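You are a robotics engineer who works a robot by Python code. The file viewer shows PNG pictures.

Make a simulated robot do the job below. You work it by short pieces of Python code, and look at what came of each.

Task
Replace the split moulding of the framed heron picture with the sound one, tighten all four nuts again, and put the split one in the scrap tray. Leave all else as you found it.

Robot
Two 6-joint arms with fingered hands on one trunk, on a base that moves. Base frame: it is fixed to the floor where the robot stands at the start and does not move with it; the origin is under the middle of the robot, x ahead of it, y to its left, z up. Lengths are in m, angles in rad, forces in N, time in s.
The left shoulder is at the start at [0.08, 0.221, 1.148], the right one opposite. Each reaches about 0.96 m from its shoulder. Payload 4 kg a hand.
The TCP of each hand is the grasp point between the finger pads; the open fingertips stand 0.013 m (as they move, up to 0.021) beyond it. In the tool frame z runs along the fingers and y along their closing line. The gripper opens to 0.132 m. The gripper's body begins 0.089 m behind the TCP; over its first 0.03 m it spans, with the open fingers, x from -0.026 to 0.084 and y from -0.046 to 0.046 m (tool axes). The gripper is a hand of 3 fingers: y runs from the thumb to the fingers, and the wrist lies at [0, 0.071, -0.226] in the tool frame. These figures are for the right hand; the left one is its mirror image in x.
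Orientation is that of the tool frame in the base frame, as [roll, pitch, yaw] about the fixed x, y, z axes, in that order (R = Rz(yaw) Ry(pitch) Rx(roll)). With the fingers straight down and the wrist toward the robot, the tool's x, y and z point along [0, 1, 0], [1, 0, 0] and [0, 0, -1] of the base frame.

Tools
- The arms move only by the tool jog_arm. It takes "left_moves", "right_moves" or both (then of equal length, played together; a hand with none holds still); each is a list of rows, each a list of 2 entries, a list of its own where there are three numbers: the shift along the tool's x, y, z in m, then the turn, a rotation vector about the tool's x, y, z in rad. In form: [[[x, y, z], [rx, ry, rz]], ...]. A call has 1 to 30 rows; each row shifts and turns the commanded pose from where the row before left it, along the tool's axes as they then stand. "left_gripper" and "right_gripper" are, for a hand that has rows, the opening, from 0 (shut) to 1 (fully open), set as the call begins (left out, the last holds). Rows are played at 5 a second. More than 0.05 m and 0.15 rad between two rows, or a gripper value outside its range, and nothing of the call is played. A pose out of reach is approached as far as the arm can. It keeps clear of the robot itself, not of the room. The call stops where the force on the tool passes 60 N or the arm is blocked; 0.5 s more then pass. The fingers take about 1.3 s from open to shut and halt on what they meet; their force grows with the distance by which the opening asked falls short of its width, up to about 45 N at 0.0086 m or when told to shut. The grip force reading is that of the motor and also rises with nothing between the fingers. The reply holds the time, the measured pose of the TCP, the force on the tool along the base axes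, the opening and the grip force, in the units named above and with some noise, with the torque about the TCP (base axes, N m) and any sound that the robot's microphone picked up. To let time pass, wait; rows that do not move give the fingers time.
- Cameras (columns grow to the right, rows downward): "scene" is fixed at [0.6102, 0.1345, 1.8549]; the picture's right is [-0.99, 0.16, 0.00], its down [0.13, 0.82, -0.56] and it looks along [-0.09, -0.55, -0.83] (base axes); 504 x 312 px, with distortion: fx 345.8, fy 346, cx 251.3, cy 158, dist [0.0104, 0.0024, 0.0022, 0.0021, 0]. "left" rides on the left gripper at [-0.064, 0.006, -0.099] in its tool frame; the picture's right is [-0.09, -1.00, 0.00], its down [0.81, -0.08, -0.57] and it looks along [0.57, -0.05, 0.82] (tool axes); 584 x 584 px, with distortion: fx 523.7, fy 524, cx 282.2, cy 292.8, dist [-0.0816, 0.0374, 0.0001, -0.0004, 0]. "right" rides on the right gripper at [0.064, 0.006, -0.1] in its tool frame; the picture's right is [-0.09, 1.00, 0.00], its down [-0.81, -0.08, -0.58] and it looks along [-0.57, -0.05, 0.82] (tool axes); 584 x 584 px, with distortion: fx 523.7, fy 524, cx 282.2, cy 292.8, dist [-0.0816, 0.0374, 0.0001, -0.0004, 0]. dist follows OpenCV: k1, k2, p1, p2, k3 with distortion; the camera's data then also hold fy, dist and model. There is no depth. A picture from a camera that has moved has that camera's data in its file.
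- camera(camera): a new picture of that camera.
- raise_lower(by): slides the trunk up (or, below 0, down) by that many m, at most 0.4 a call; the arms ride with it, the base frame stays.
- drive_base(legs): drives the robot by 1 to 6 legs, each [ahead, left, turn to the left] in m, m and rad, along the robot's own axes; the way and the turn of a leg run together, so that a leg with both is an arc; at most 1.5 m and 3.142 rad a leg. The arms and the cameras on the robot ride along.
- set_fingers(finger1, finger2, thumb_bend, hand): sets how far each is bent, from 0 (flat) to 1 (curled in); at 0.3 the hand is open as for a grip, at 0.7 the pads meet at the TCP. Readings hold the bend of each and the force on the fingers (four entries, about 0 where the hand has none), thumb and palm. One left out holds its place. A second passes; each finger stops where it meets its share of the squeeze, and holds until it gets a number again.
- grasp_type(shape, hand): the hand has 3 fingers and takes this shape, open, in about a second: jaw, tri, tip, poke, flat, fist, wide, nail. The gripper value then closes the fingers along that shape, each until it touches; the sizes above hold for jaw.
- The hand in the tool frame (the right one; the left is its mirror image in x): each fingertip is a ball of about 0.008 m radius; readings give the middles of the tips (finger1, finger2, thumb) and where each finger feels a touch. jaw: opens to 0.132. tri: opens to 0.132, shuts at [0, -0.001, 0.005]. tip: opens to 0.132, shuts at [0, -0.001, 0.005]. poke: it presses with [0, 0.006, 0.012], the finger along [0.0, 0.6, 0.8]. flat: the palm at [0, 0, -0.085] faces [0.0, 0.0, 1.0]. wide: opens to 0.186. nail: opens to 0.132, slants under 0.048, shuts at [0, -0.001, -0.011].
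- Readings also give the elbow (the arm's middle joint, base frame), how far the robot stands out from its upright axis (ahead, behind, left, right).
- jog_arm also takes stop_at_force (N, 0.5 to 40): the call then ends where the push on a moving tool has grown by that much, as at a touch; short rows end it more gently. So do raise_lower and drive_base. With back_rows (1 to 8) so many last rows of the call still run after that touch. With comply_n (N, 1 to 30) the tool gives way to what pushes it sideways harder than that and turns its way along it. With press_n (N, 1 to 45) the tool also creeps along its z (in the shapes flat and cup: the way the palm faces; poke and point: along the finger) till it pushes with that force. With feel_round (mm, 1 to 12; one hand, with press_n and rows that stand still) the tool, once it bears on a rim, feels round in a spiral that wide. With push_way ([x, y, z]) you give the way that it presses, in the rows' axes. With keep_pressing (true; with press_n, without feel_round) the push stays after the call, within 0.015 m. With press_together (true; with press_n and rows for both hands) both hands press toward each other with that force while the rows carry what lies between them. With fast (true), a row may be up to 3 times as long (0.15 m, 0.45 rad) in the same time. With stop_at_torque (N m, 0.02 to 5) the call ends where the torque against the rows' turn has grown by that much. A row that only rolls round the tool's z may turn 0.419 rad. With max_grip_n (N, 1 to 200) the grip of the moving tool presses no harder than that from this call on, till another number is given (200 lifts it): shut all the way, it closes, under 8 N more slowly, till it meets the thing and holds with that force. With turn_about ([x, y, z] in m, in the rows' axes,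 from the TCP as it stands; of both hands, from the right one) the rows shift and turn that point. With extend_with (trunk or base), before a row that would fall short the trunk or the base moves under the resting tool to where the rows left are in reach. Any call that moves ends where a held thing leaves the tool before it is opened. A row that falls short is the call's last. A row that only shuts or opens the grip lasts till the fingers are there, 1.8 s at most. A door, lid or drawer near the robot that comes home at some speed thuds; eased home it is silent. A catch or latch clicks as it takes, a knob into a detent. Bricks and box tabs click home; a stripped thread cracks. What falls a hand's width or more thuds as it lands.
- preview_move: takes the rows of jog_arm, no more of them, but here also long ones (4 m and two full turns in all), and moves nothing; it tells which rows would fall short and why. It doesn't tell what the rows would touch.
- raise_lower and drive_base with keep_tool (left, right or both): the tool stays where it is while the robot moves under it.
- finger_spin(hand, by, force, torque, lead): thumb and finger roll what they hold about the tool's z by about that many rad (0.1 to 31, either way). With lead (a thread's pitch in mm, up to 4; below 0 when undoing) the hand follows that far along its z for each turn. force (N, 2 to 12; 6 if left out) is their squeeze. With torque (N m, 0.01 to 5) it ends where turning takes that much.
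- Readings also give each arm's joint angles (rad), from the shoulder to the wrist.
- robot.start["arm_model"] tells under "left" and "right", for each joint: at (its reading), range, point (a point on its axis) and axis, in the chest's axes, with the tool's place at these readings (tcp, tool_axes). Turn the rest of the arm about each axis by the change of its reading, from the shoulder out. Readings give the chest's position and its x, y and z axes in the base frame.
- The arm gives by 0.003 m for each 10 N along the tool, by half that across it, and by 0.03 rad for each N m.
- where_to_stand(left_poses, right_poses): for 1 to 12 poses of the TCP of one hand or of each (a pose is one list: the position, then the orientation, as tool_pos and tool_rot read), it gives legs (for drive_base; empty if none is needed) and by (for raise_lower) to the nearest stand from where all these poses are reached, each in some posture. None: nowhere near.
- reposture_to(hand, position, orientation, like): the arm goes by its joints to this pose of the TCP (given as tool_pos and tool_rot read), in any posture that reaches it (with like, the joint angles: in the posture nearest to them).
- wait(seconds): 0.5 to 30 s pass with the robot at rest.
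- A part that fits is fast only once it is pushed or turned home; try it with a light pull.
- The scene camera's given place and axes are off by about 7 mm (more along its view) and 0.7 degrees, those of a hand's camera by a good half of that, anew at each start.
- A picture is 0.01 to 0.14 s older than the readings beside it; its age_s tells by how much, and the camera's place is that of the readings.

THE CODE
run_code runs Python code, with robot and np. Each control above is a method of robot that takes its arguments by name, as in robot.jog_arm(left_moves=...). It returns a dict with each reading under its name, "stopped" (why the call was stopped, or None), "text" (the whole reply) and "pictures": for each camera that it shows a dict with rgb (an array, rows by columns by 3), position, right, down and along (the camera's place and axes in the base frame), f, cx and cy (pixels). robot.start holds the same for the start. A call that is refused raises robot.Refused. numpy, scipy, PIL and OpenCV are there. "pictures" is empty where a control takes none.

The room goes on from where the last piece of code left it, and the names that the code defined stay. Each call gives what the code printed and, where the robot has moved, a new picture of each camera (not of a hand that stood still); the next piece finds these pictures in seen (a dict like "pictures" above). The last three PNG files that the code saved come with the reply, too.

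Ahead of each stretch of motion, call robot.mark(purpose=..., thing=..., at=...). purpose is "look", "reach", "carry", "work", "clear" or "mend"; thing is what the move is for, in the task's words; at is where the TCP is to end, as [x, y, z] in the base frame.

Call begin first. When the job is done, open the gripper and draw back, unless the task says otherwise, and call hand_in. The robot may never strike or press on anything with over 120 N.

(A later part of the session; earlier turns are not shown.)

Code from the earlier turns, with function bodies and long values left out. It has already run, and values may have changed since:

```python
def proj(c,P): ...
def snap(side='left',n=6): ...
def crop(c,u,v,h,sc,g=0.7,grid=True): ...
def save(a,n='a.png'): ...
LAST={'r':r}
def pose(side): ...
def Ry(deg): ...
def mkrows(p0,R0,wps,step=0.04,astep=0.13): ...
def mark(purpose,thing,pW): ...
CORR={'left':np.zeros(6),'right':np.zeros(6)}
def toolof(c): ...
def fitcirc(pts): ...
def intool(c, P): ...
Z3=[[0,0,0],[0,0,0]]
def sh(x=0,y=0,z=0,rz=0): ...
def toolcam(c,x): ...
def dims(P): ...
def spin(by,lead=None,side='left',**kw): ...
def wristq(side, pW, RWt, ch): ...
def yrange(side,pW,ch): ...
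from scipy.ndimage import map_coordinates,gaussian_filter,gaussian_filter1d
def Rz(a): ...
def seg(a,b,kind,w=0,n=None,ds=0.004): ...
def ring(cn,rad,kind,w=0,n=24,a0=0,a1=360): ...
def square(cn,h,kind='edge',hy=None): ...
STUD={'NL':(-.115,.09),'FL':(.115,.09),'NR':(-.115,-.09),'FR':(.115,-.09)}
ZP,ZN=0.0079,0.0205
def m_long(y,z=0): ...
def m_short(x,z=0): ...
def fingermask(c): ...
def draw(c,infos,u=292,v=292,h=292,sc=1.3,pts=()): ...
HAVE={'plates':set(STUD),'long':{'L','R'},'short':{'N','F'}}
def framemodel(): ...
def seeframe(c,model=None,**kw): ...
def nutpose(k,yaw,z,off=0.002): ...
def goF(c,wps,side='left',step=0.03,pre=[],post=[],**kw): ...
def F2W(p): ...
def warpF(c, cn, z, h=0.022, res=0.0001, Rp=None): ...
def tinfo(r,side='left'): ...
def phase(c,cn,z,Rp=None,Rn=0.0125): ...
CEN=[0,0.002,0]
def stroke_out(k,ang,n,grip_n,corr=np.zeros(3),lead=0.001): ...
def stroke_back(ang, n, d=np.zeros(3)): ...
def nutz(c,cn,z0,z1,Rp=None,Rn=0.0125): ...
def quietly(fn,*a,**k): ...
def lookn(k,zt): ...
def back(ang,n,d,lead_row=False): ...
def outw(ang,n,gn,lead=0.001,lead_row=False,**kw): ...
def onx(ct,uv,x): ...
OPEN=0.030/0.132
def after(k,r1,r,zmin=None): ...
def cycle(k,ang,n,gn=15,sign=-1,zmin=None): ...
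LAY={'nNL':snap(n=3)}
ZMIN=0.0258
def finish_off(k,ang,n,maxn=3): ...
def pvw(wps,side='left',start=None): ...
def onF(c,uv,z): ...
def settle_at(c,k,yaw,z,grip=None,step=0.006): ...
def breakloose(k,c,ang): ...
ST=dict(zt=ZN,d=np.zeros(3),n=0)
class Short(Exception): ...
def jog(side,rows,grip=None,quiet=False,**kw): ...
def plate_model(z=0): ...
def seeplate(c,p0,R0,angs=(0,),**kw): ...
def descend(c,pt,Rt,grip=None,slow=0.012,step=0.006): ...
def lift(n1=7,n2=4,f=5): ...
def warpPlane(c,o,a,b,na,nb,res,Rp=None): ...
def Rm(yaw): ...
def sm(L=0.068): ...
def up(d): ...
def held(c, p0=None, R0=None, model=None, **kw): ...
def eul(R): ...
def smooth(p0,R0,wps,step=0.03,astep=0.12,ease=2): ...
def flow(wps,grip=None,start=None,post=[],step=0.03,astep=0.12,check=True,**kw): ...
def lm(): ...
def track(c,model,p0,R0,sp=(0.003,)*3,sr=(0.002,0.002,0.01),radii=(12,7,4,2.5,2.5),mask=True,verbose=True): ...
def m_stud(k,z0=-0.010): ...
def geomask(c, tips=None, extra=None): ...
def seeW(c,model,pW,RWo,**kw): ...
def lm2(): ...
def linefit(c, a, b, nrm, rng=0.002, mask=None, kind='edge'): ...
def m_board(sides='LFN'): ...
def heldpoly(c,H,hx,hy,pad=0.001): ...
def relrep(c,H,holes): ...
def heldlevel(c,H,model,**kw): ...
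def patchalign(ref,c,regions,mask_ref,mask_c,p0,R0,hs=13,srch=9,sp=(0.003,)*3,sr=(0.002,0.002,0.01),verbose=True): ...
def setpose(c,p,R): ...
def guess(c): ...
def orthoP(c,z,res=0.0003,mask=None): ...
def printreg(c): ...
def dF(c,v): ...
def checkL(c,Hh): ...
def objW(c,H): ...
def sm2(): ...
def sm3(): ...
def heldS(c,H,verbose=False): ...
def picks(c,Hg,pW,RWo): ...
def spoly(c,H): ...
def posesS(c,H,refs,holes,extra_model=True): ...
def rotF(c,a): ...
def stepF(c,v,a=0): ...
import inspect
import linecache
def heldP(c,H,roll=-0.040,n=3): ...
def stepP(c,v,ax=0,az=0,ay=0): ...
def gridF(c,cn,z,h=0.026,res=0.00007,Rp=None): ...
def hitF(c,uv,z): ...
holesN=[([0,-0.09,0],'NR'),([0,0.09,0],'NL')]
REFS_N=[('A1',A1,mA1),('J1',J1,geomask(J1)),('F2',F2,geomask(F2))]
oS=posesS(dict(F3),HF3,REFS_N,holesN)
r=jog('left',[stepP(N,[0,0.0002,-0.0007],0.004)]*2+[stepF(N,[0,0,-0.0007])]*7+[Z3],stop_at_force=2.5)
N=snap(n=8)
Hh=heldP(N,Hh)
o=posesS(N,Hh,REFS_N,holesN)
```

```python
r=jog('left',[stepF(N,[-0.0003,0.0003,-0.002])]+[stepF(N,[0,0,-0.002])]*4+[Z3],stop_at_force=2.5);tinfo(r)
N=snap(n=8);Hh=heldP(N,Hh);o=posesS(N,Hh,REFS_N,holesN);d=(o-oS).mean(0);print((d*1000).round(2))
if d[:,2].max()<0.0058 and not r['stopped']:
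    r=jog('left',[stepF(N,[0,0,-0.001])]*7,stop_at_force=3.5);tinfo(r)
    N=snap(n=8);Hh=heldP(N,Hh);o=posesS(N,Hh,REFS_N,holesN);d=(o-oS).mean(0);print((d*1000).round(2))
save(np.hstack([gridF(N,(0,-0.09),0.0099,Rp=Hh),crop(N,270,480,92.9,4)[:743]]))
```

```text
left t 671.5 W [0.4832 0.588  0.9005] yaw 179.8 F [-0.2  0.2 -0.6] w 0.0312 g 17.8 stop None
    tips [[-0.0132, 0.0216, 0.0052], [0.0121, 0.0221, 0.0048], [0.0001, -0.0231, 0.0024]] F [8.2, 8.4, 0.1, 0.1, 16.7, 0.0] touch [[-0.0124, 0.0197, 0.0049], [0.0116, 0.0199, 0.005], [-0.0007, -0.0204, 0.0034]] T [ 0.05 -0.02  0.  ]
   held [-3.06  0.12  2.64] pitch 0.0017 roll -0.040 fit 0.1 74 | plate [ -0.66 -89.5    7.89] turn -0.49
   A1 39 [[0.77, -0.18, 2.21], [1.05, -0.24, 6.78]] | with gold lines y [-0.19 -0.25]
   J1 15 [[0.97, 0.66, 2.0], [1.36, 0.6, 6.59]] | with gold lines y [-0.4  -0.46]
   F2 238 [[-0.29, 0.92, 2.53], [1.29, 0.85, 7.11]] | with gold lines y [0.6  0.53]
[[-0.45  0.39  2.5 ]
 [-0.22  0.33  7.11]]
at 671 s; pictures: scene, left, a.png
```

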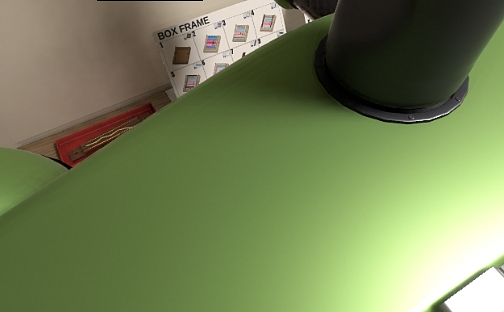

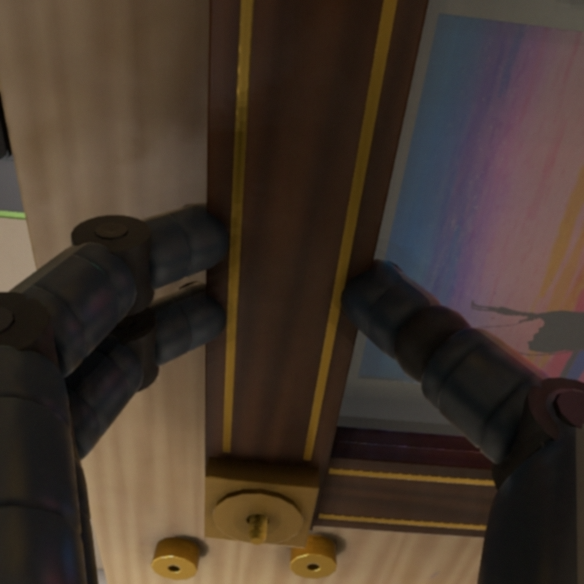

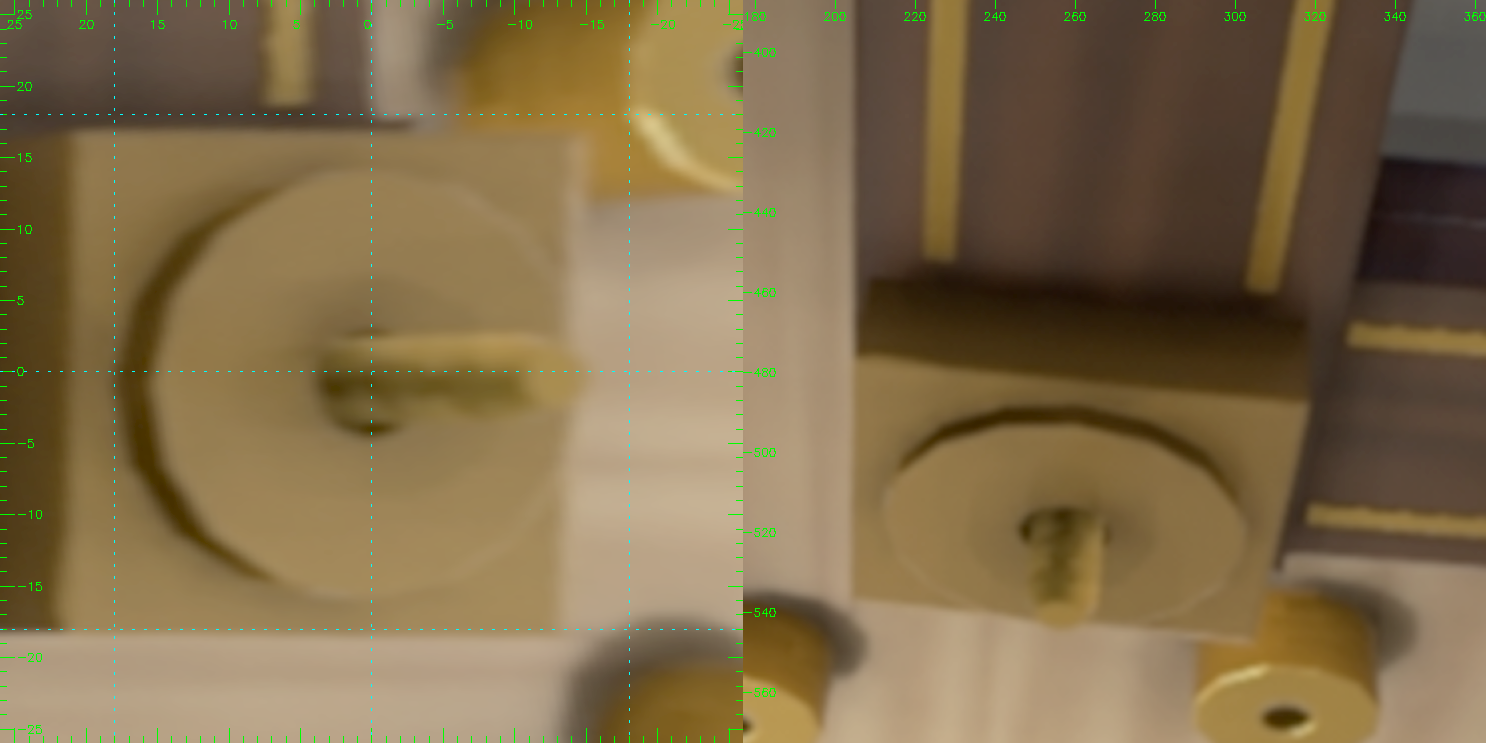

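```python
r=jog('left',[stepF(N,[-0.0002,-0.0006,0],0.004),stepF(N,[-0.0002,-0.0006,0],0.003),Z3,Z3]);tinfo(r)
N=snap(n=8);Hh=heldP(N,Hh);o=posesS(N,Hh,REFS_N,holesN);d=(o-oS).mean(0);print((d*1000).round(2))
```

```text
left t 672.3 W [0.4833 0.5872 0.8998] yaw -179.9 F [ 0.9 -0.5  0. ] w 0.0313 g 17.6 stop None
    tips [[-0.0132, 0.0216, 0.0052], [0.0121, 0.0221, 0.0048], [0.0004, -0.0215, 0.0034]] F [7.7, 7.8, 0.0, 0.0, 16.2, 0.0] touch [[-0.012, 0.0198, 0.0047], [0.0115, 0.02, 0.0052], [0.0003, -0.0195, 0.0026]] T [-0.   -0.04 -0.01]
   held [-3.2   0.21  3.43] pitch -0.0059 roll -0.040 fit 0.11 74 | plate [ -0.58 -89.31   7.89] turn -0.16
   A1 37 [[0.47, -0.94, 0.95], [0.29, -1.04, 6.83]] | with gold lines y [-0.65 -0.75]
   J1 14 [[0.83, -0.41, 0.48], [0.63, -0.5, 6.37]] | with gold lines y [-1.2 -1.3]
   F2 238 [[-0.58, 0.05, 1.29], [0.44, -0.05, 7.21]] | with gold lines y [0.16 0.06]
[[-0.69 -0.51  1.16]
 [-1.   -0.6   7.09]]
at 672 s; pictures: scene
```

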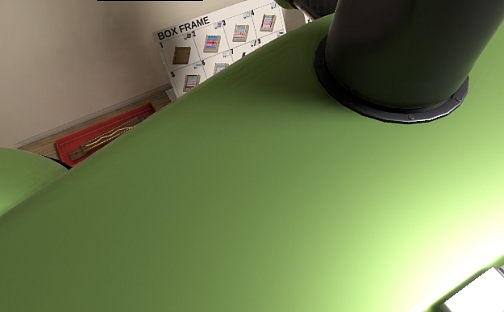

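```python
r=jog('left',[stepF(N,[0,-0.0005,0]),stepF(N,[0,-0.0004,0])]+[stepP(N,[0,0,-0.0006],-0.006)]*2+[Z3],stop_at_force=3.5);tinfo(r)
N=snap(n=8);Hh=heldP(N,Hh);o=posesS(N,Hh,REFS_N,holesN);d=(o-oS).mean(0);print((d*1000).round(2))
```

```text
left t 673.8 W [0.4834 0.587  0.8997] yaw -179.9 F [-0.   1.4  0.4] w 0.0315 g 18.0 stop stopped in row 5 (left hand): the force on the tool changed by as much as w
    tips [[-0.0132, 0.0216, 0.0052], [0.0121, 0.0221, 0.0048], [0.0004, -0.0215, 0.0034]] F [8.0, 8.2, 0.0, 0.1, 17.0, 0.0] touch [[-0.0122, 0.0201, 0.0045], [0.011, 0.0196, 0.0049], [0.0001, -0.0198, 0.0026]] T [ 0.03 -0.   -0.06]
   held [-3.36  0.22  3.34] pitch -0.0102 roll -0.040 fit 0.09 74 | plate [ -0.57 -89.22   7.89] turn -0.24
   A1 37 [[0.39, -1.07, 1.08], [0.22, -1.18, 7.19]] | with gold lines y [-0.63 -0.74]
   J1 13 [[0.51, -0.63, 0.65], [0.62, -0.73, 6.77]] | with gold lines y [-1.08 -1.18]
   F2 238 [[-0.6, -0.04, 1.39], [0.4, -0.15, 7.51]] | with gold lines y [ 0.1  -0.01]
[[-0.83 -0.65  1.3 ]
 [-1.04 -0.76  7.45]]
at 674 s; pictures: scene
```

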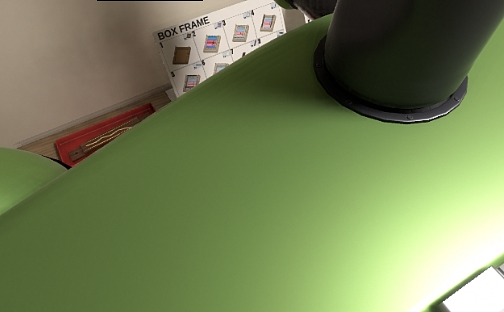

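```python
mark('clear','near short moulding',F2W([-0.115,-0.003,0.04]))
r=jog('left',[Z3,up(0.006),up(0.014)],grip=0.049/0.132,quiet=True);tinfo(r)
mark('mend','sound moulding, to free the lap at the near left corner',F2W([-0.055,0.089,0.001]))
r=flow([(F2W([-0.11,0.003,0.046]),Rm(-177)),(F2W([-0.082,0.045,0.05]),Rm(-138)),(F2W([-0.057,0.086,0.043]),Rm(-93)),(F2W([-0.055,0.089,0.028]),Rm(-90))],post=[Z3,Z3],step=0.025)
P4=snap(n=8);seeframe(P4,model=m_long(.09)+m_short(.115),mask=geomask(P4))
save(crop(P4,292,292,292,1.6,grid=False),'a.png')
```

```text
tips [[-0.0115, 0.0316, 0.0043], [0.0122, 0.0319, 0.0052], [0.0002, -0.0341, 0.0041]] F [0.0, 0.1, 0.0, 0.0, 0.0, 0.0] touch None T [-0.03 -0.01  0.  ]
left t 679.5 W [0.5416 0.6829 0.9232] yaw -90.0 F [ 0.3 -0.4 -0.3] w 0.0492 g 0.1 stop None
  track n 120 / 120 inl 120 med 0.13 dx [ 1.4  0.8 -0.5 -0.1 -0.6  0.6] sd [1.1 0.1 0.6 1.9 1.9 1.1]
  frame in W [0.5999 0.5943 0.8917] yaw -0.08 | tcp in frame [-0.0583  0.0889  0.0313] yaw -89.87
at 680 s; pictures: scene, left, a.png
```

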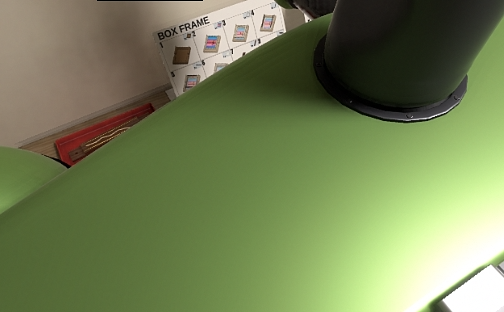

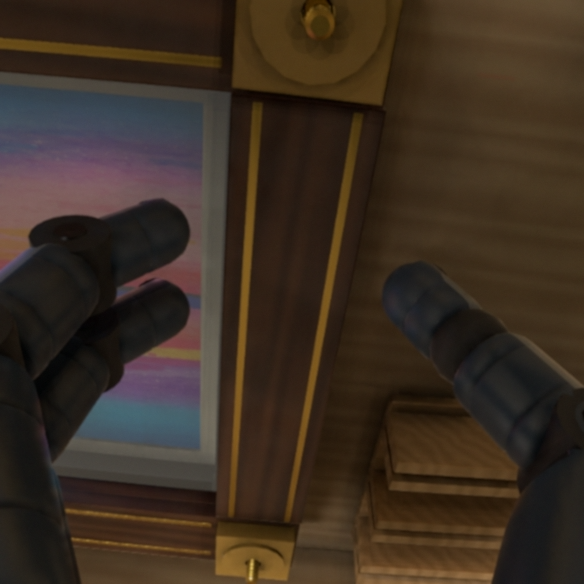

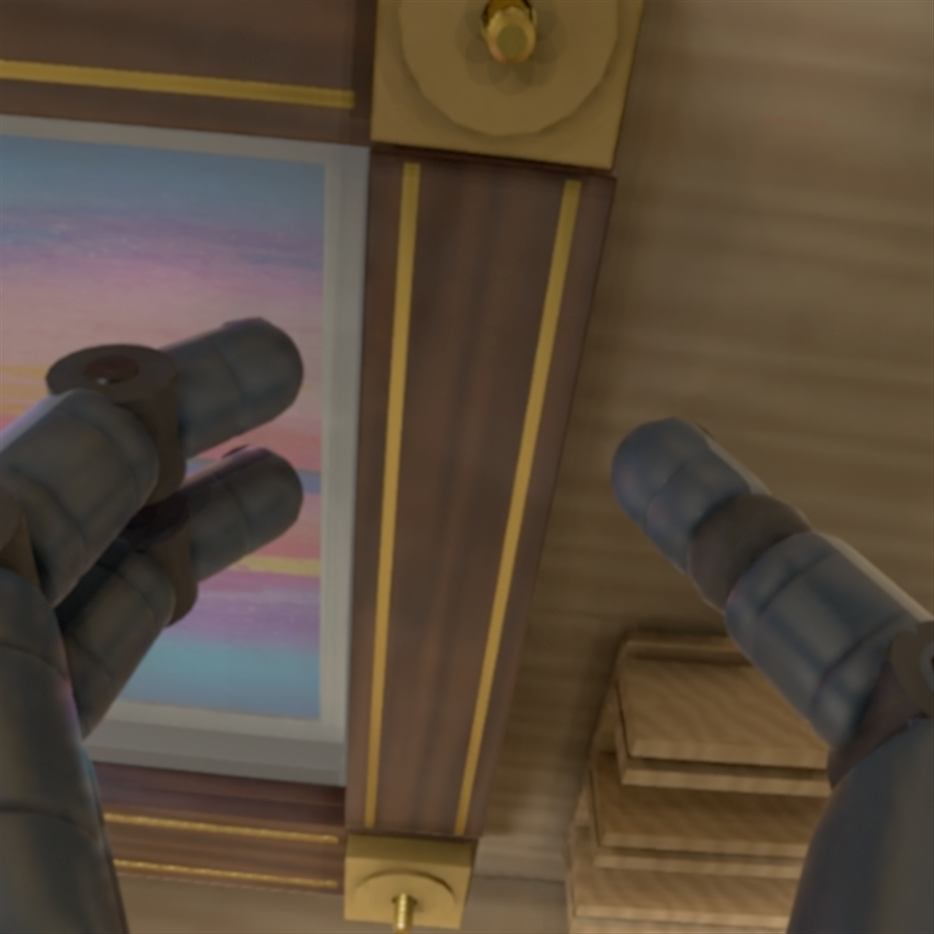

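```python
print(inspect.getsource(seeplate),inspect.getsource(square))
for z in (0.0079,0.0154):
    sc,pp,Rp,inf=seeplate(P4,P4['fp']+P4['fR']@np.r_[STUD['NL'],z],P4['fR'],sp=(0.001,0.001,0.002),sr=(0.001,0.001,0.05),radii=(6,4,2.5),mask=False)
    print(z,sc,(P4['fR'].T@(pp-P4['fp'])*1000).round(1))
save(np.hstack([gridF(P4,STUD['NL'],0.0079,h=0.03,res=0.00008),gridF(P4,STUD['NL'],0.0,h=0.03,res=0.00008)]))
```

```text
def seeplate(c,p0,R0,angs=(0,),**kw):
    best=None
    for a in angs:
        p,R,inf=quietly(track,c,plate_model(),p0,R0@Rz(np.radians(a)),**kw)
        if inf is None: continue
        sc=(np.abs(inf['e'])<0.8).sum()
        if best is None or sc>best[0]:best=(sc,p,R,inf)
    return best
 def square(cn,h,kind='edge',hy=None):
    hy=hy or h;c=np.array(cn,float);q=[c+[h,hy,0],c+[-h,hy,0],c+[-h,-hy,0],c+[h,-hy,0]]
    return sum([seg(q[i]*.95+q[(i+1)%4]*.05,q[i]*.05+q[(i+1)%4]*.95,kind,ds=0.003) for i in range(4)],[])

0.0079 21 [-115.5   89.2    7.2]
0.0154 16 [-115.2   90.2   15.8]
at 680 s; pictures: a.png
```

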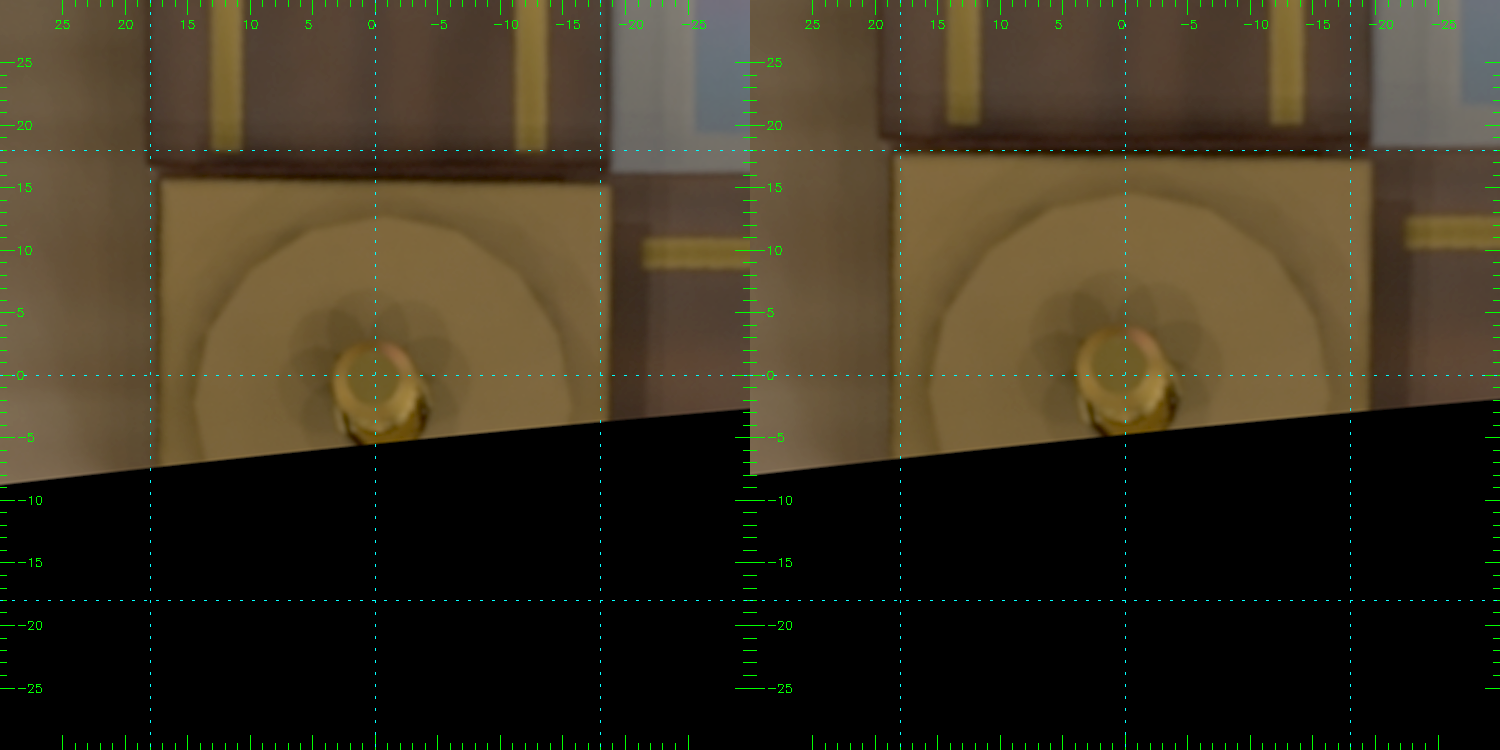

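```python
HAVE['short']={'N','F'}
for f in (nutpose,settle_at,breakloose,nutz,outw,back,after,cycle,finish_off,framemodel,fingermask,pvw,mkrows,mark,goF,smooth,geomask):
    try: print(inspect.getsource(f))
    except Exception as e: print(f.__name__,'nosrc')
print(HAVE,ST,OPEN,ZMIN,ZN,CEN,list(LAY))
```

```text
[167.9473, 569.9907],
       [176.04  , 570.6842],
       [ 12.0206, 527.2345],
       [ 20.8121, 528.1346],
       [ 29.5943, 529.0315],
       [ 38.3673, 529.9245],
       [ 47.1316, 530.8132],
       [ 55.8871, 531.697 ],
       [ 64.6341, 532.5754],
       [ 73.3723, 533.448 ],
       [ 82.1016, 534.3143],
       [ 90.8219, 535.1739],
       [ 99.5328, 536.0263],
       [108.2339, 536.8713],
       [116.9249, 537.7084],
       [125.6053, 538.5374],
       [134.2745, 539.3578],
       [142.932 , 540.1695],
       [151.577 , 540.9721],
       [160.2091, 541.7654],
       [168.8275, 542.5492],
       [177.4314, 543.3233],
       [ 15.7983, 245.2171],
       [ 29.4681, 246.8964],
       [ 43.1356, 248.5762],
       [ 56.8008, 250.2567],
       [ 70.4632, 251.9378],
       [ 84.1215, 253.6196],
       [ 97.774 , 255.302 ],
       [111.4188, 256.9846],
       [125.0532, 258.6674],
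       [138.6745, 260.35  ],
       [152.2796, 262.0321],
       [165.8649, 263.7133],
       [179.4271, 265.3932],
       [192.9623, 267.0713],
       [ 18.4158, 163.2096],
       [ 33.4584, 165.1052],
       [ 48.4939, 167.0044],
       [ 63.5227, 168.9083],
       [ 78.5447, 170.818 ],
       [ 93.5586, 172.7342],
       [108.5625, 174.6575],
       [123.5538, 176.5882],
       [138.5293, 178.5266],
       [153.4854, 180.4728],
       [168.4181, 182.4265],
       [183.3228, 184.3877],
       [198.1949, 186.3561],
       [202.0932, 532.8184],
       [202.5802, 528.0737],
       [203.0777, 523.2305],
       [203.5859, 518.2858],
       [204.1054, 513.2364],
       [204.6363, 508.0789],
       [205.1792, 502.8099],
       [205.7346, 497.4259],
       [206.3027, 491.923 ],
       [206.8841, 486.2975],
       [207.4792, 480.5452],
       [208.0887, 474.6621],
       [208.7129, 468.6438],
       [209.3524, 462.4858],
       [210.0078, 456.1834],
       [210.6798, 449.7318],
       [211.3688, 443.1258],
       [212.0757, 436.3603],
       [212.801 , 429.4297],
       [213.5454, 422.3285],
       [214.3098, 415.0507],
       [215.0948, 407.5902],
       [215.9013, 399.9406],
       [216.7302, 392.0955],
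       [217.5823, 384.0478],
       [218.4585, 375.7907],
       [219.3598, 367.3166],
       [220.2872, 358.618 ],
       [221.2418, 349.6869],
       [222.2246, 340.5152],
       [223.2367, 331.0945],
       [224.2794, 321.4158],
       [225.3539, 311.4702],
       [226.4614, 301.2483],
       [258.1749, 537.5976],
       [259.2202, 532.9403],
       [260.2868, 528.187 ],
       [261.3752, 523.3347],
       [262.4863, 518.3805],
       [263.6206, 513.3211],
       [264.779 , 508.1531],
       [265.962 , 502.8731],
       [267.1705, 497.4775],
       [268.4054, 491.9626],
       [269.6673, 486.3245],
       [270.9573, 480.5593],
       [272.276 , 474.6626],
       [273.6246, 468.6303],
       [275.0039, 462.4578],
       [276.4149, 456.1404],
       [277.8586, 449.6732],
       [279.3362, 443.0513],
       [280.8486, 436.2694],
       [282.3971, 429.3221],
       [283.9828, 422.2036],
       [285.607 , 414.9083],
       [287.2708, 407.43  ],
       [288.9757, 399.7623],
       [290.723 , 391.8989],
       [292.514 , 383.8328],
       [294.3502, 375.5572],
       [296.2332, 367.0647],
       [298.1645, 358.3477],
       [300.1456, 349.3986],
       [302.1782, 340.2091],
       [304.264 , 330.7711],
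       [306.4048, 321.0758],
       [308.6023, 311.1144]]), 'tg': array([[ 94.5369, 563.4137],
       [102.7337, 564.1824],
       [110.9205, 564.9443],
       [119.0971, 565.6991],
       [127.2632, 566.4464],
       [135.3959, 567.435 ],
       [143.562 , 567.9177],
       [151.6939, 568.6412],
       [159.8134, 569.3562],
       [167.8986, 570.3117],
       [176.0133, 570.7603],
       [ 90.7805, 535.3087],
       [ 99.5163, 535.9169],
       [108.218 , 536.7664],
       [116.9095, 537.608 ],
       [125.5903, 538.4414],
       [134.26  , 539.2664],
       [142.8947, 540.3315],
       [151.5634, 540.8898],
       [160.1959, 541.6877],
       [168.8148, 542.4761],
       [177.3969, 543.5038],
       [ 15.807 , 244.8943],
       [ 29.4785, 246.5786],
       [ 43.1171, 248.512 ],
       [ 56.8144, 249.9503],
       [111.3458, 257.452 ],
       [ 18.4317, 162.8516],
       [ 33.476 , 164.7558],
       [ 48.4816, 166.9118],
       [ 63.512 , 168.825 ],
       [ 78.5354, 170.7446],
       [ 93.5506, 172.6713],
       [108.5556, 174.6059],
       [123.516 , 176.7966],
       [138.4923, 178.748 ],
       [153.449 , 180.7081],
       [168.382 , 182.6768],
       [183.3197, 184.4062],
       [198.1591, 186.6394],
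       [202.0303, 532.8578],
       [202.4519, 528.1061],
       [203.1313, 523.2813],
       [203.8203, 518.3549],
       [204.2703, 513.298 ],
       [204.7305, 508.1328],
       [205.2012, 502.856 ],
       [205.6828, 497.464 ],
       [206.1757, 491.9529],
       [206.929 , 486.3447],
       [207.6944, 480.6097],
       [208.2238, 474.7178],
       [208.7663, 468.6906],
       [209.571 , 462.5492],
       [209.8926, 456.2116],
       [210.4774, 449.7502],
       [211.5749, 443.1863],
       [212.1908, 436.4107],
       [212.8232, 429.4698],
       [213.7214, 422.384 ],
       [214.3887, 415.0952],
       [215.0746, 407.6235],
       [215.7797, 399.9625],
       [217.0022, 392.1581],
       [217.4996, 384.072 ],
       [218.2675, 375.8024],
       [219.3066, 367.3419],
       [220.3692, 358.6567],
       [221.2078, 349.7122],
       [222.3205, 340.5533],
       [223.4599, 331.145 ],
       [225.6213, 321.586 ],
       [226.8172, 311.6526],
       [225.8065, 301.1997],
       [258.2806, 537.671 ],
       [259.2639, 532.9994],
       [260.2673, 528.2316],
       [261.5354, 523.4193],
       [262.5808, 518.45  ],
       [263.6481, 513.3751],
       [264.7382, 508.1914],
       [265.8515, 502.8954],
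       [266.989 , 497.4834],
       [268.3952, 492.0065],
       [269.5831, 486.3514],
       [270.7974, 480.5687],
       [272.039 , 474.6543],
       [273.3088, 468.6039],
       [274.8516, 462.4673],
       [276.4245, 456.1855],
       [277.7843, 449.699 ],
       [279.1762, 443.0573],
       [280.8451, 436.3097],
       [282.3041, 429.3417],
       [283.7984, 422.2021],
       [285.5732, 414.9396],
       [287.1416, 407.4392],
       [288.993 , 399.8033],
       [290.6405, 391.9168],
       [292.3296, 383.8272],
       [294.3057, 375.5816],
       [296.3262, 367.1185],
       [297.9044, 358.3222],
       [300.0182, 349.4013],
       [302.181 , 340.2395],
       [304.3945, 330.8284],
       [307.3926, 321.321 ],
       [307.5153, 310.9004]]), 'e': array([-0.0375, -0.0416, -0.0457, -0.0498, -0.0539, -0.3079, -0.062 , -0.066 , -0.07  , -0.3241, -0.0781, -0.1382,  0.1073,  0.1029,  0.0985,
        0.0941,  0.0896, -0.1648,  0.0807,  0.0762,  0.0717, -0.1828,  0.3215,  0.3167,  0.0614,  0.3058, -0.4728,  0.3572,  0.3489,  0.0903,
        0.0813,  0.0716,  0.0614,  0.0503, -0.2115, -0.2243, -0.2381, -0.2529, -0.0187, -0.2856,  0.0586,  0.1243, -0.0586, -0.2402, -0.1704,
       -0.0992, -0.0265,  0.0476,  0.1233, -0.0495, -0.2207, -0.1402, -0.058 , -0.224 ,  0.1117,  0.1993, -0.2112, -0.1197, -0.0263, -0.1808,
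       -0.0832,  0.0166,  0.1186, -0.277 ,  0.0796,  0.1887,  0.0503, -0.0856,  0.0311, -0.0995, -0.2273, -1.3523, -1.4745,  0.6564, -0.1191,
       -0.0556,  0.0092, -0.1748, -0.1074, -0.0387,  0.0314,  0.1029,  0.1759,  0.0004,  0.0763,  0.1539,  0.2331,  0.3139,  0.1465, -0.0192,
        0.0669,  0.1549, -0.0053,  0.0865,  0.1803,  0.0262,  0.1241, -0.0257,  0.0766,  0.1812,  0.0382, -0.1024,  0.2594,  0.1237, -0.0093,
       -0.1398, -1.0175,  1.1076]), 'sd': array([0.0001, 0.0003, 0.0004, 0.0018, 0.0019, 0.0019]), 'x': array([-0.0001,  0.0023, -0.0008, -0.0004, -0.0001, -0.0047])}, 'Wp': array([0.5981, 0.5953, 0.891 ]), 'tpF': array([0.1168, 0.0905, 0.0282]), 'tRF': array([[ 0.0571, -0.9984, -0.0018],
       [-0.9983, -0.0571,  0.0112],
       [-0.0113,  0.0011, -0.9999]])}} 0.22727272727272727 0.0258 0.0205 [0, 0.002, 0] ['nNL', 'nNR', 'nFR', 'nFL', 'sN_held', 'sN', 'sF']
at 680 s; pictures: none, as the robot has not moved
```

```python
import re
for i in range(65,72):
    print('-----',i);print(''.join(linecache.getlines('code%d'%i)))
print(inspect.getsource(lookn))
save(np.vstack([np.hstack([crop(LAY[k],276,288,130,2.5) for k in ks]) for ks in (('nNL','nNR'),('nFR','nFL'))]))
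for k in ('nNL','nNR','nFR','nFL'): print(k,toolof(LAY[k])[0],toolof(LAY[k])[1][:,1])
```

```text
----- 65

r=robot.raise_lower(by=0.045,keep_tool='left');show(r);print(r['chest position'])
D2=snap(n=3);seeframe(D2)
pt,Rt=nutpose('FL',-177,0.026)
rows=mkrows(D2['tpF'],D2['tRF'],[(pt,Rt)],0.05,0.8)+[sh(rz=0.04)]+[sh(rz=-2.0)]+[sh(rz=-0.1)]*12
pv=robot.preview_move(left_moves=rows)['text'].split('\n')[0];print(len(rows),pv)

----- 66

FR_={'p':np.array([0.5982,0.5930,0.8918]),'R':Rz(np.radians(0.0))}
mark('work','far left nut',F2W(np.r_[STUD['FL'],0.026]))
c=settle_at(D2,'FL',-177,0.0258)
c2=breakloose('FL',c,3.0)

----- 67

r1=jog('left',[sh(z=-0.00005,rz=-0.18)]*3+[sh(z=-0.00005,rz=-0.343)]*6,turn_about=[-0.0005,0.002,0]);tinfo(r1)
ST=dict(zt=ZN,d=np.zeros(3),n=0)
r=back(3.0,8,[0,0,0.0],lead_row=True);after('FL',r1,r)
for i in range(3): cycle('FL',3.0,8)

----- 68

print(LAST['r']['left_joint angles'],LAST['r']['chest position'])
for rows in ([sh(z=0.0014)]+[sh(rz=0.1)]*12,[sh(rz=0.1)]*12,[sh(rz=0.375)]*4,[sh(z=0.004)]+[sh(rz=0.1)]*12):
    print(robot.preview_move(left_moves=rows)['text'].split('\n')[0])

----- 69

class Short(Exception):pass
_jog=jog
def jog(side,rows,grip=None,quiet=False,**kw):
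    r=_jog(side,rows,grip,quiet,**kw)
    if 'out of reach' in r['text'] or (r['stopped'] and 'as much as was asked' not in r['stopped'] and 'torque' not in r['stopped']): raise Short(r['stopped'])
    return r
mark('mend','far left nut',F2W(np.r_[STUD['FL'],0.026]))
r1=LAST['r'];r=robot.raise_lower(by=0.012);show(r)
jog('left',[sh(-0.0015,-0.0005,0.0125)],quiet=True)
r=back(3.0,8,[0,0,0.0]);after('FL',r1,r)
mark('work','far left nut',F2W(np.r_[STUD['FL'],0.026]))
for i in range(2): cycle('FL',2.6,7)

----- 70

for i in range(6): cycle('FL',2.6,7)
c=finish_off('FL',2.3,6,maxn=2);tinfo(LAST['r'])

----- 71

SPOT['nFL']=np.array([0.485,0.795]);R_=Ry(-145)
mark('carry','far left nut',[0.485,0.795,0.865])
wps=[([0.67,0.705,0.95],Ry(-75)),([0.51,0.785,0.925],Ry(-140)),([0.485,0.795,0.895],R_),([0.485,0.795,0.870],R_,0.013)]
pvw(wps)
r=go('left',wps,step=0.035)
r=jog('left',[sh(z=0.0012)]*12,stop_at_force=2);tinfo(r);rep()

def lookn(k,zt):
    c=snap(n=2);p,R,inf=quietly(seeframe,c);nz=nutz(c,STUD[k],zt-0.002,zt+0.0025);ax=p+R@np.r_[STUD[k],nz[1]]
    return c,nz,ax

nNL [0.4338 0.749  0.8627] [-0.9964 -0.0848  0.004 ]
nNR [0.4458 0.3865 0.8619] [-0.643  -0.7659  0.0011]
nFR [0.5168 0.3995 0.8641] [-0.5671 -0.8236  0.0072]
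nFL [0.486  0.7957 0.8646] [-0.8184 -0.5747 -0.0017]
at 680 s; pictures: a.png
```

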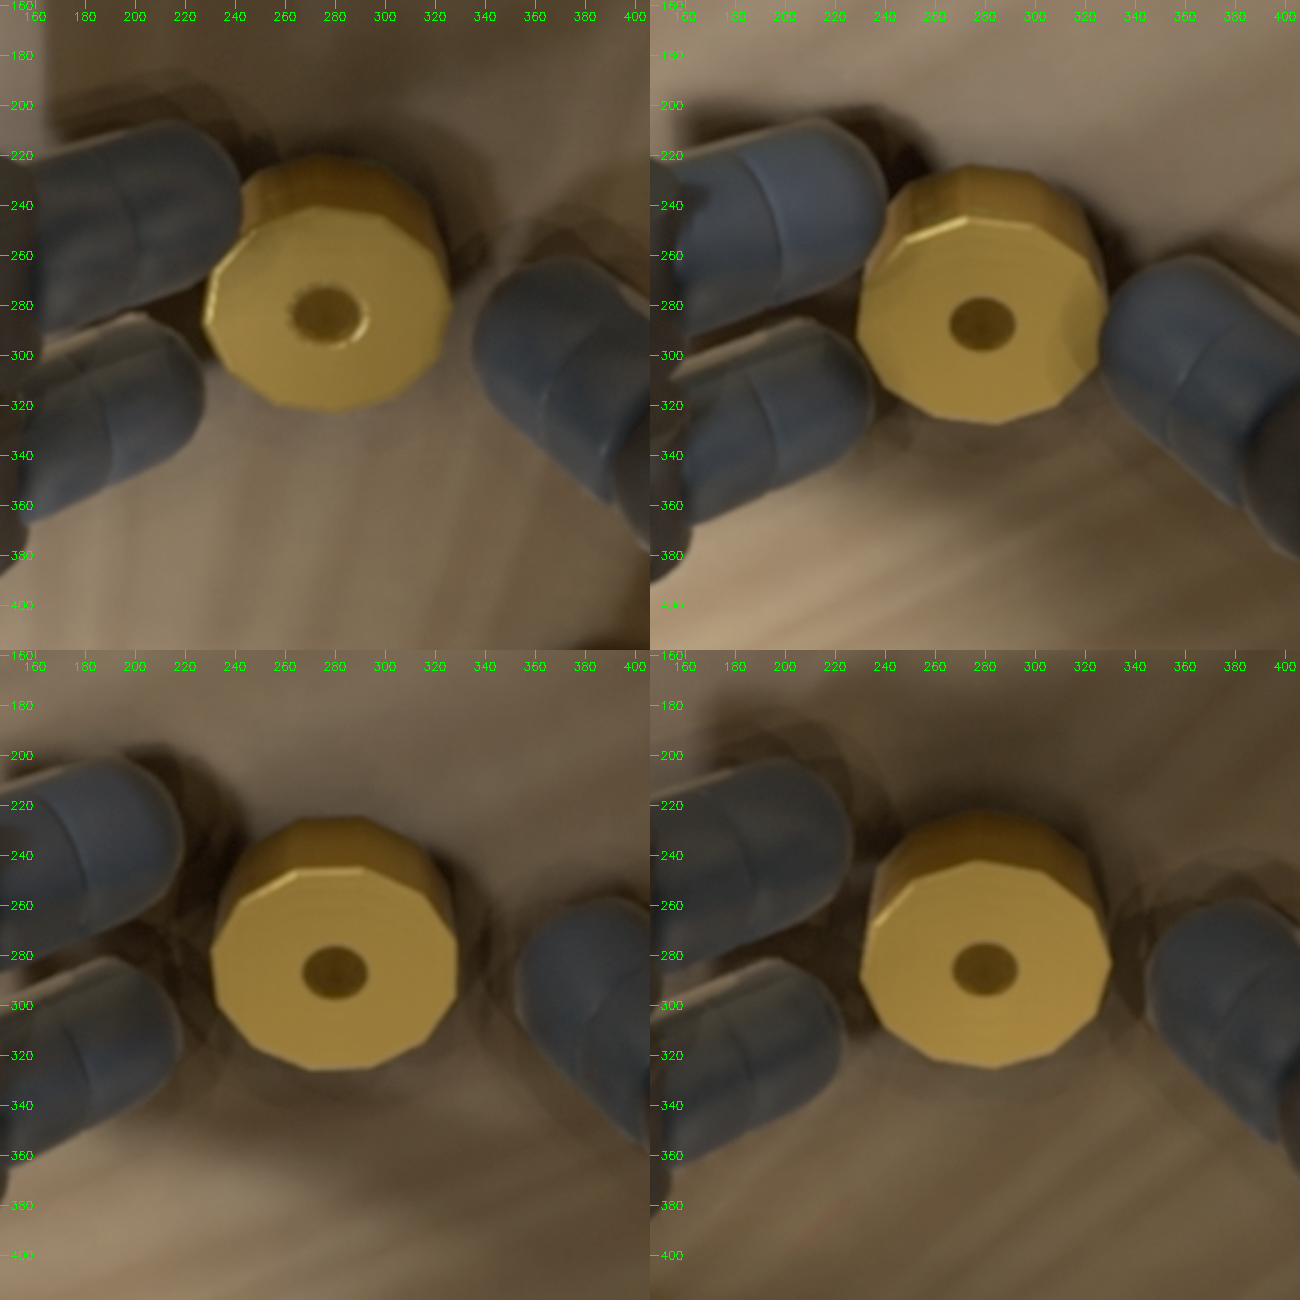

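```python
p0,R0=pose('left');print(p0,LAST['r']['chest position'],LAST['r']['left_joint angles'])
def yawrange(pW,y0=-120,show=False):
    out=[]
    p0,R0=pose('left')
    pre=mkrows(p0,R0,[(np.array(pW),Ry(y0))],0.12,0.5)
    for s in (+1,-1):
        n=30-len(pre);st=0.1
        t=robot.preview_move(left_moves=pre+[sh(rz=s*st)]*n)['text'].split('\n')[0]
        m=re.search(r'rows? (\d+)',t)
        if show:print(t)
        k=n if 'every row' in t else int(m.group(1))-len(pre)-1
        out.append(round(y0-s*np.degrees(st*k)))
    return out
print(yawrange(F2W(np.r_[STUD['FL'],0.027]),show=True))
for k in STUD:
    print(k,[ (dz,yawrange(F2W(np.r_[STUD[k],0.027-dz]))) for dz in (0.02,0,-0.03,-0.06)])
```

```text
[0.5417 0.6833 0.9229] [0.5135, 0.0457, 1.5603] [-0.302, -0.103, 0.0, 1.695, -0.642, -1.763, -1.342]
left hand would fall short: row 13, 14, 15, 16, 17, 18, 19, 20, 21, 22, 23, 24, 25, 26, 27, 28, 29, 30 (row 13: joint 6 at its end (1 is at the shoulder); short by 0.001 m and 0.052 rad; another posture of the arm reaches the last pose; with extend_with the robot looks for a place from which the rows are in reach)
every row is in reach
[-177, 40]
NL [(0.02, [-183, -63]), (0, [-183, -68]), (-0.03, [-183, -74]), (-0.06, [-183, -86])]
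FL [(0.02, [-177, 40]), (0, [-177, 40]), (-0.03, [-177, -40]), (-0.06, [-177, -57])]
NR [(0.02, [-217, -86]), (0, [-212, -97]), (-0.03, [-212, -103]), (-0.06, [-212, -109])]
FR [(0.02, [-200, -91]), (0, [-200, -80]), (-0.03, [-200, -51]), (-0.06, [-200, 35])]
at 680 s; pictures: scene
```

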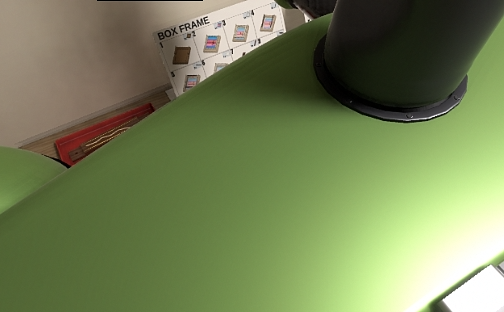

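```python
def nutmodel(ph,Rn=0.0125,rh=0.0034,hole=True):
    m=[]
    for i in range(12):
        a,b=ph+i*np.pi/6,ph+(i+1)*np.pi/6
        A=Rn*np.array([np.cos(a),np.sin(a),0]);B=Rn*np.array([np.cos(b),np.sin(b),0]);T=(B-A)/np.linalg.norm(B-A)
        for t in (0.25,0.5,0.75): m.append((A+(B-A)*t,T,'edge',0))
    if hole:
        for a in np.arange(0,2*np.pi,np.pi/8): m.append((rh*np.array([np.cos(a),np.sin(a),0]),np.array([-np.sin(a),np.cos(a),0]),'edge',0))
    return m
def nutfind(c,p0,R0,h=0.006,dz=(0,)):
    # coarse search of the top face (outline + dark hole) in the plane of R0
    ct=toolcam(c,CORR['left']);Lg=np.log(gaussian_filter(c['rgb'].astype(float),(1,1,0))+12);fm=fingermask(c)
    g=Lg.mean(2);an=np.radians(np.arange(0,360,10.));U=np.c_[np.cos(an),np.sin(an),0*an];best=(-9,)
    for z in dz:
      for x in np.arange(-h,h+1e-9,0.0005):
        ys=np.arange(-h,h+1e-9,0.0005);C=np.c_[np.full(len(ys),x),ys,np.full(len(ys),z)]
        def ring(r):
            uv=proj(ct,p0+(C[:,None]+r*U[None]).reshape(-1,3)@R0.T);return map_coordinates(g,[uv[:,1],uv[:,0]],order=1,mode='nearest').reshape(len(ys),-1)
        s=np.minimum(ring(0.0046)-ring(0.0024),0.4).mean(1)+np.minimum(np.abs(ring(0.0113)-ring(0.0131)),0.3).mean(1)
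        j=s.argmax()
        if s[j]>best[0]:best=(s[j],C[j])
    return p0+R0@best[1]
def seenut(c,p0,R0,sp=(0.001,0.001,0.002),sr=(0.002,0.002,0.1),find=0.005,dz=(0,),verbose=True):
    if find: p0=nutfind(c,np.array(p0,float),R0,find,dz)
    best=None
    for ph in np.radians([0,10,20]):
        p,R,inf=quietly(track,c,nutmodel(ph),p0,R0,sp=sp,sr=sr,radii=(4,3,2,2),mask=True)
        if inf is None: continue
        sc=np.exp(-(inf['e']/0.5)**2).sum()
        if best is None or sc>best[0]:best=(sc,p,R,inf,ph)
    sc,p,R,inf,ph=best
    if verbose:print('   nut top in tool',(p*1000).round(2),'axis',(-R[:,2]).round(3),'score %.1f/%d'%(sc,len(inf['e'])))
    return p,R,inf
print(seg([0,0,0],[0.01,0,0],'edge')[0])
RUP=np.diag([1.,-1,-1]);ims=[];NUTW={}
for k in ('nNL','nNR','nFR','nFL'):
    c=LAY[k];p,R,inf=seenut(c,[0,0.001,0.004],RUP);tp,tR=toolof(c);NUTW[k]=tp+tR@p;print(k,NUTW[k])
    p,R,inf=seenut(c,p,RUP,sr=(0.1,0.1,0.1),find=0);ims.append(draw(c,[inf],276,288,65,5))
save(np.vstack([np.hstack(ims[:2]),np.hstack(ims[2:])]))
```

```text
(array([0.0017, 0.    , 0.    ]), array([1., 0., 0.]), 'edge', 0)
   nut top in tool [-0.18  2.34  3.94] axis [-0.  0.  1.] score 32.3/50
nNL [0.4314 0.749  0.8587]
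   nut top in tool [-0.22  2.31  3.83] axis [-0.009  0.019  1.   ] score 33.4/50
   nut top in tool [0.11 1.84 2.35] axis [ 0. -0.  1.] score 18.4/49
nNR [0.4447 0.385  0.8595]
   nut top in tool [-0.14  1.87  2.1 ] axis [ 0.015 -0.005  1.   ] score 27.2/49
   nut top in tool [0.03 1.52 2.73] axis [ 0. -0.  1.] score 28.9/52
nFR [0.5159 0.3983 0.8614]
   nut top in tool [-0.02  1.53  2.65] axis [ 0.006 -0.004  1.   ] score 32.6/52
   nut top in tool [-0.21  1.49  3.01] axis [0. 0. 1.] score 24.7/52
nFL [0.4847 0.795  0.8616]
   nut top in tool [-0.43  1.49  2.69] axis [0.001 0.012 1.   ] score 30.6/52
at 680 s; pictures: a.png
```

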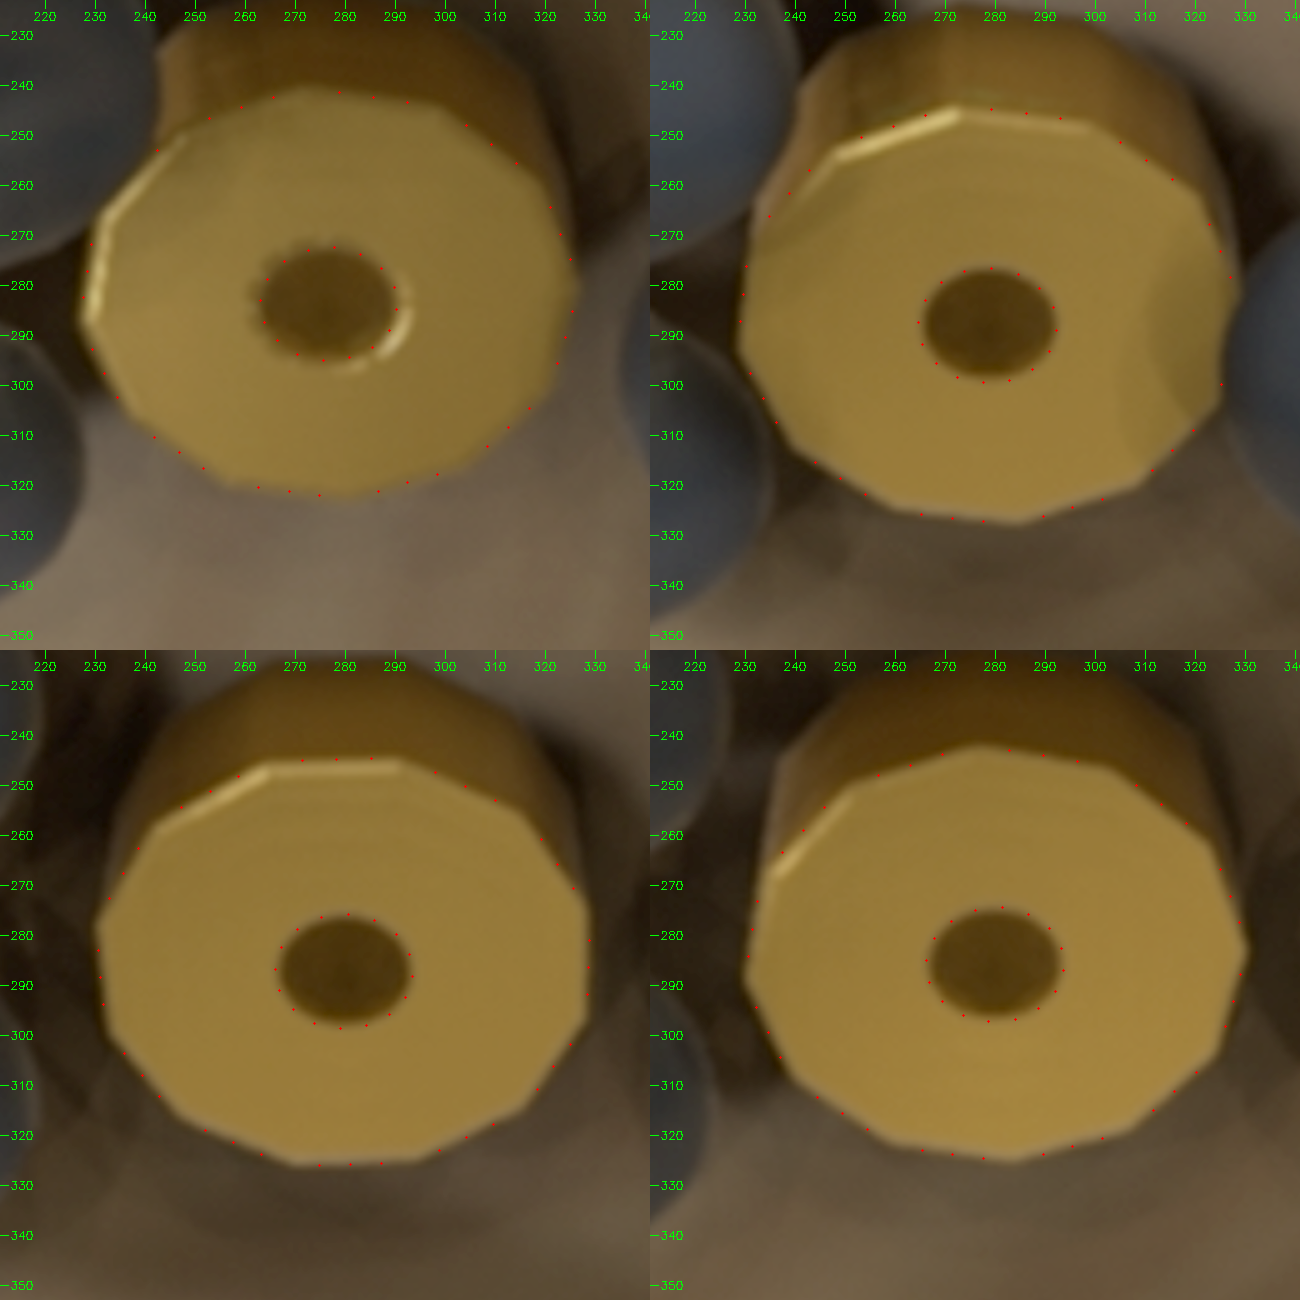

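```python
def tonut(key,yaw,wps,name,z=0.884):
    R=Ry(yaw);pt=np.r_[NUTW[key][:2],z]-0.0018*R[:,1]
    mark('reach',name,np.r_[pt[:2],0.864])
    r=flow(wps+[(pt+[0,0,0.018],R),(pt,R)],grip=0.033/0.132,post=[Z3,Z3],step=0.03)
    c=snap(n=4);tp,tR=toolof(c);p,Rn,inf=seenut(c,tR.T@(np.r_[NUTW[key][:2],0.8605]-tp),tR.T,sp=(0.001,0.001,0.0015))
    c['np']=p;c['nup']=tR.T@[0,0,1.];print('   nut in W',tp+tR@p);save(draw(c,[inf],280,240,110,3.5));return c
c=tonut('nFL',-90,[([0.52,0.725,0.93],Ry(-90))],'far left nut')
```

```text
left t 681.6 W [0.4838 0.7944 0.8853] yaw -89.9 F [-0.2 -0.7  0.5] w 0.0332 g 0.1 stop None
   nut top in tool [-0.17  1.24 23.67] axis [ 0.007 -0.002  1.   ] score 31.8/52
   nut in W [0.4824 0.7952 0.8609]
at 682 s; pictures: scene, left, a.png
```

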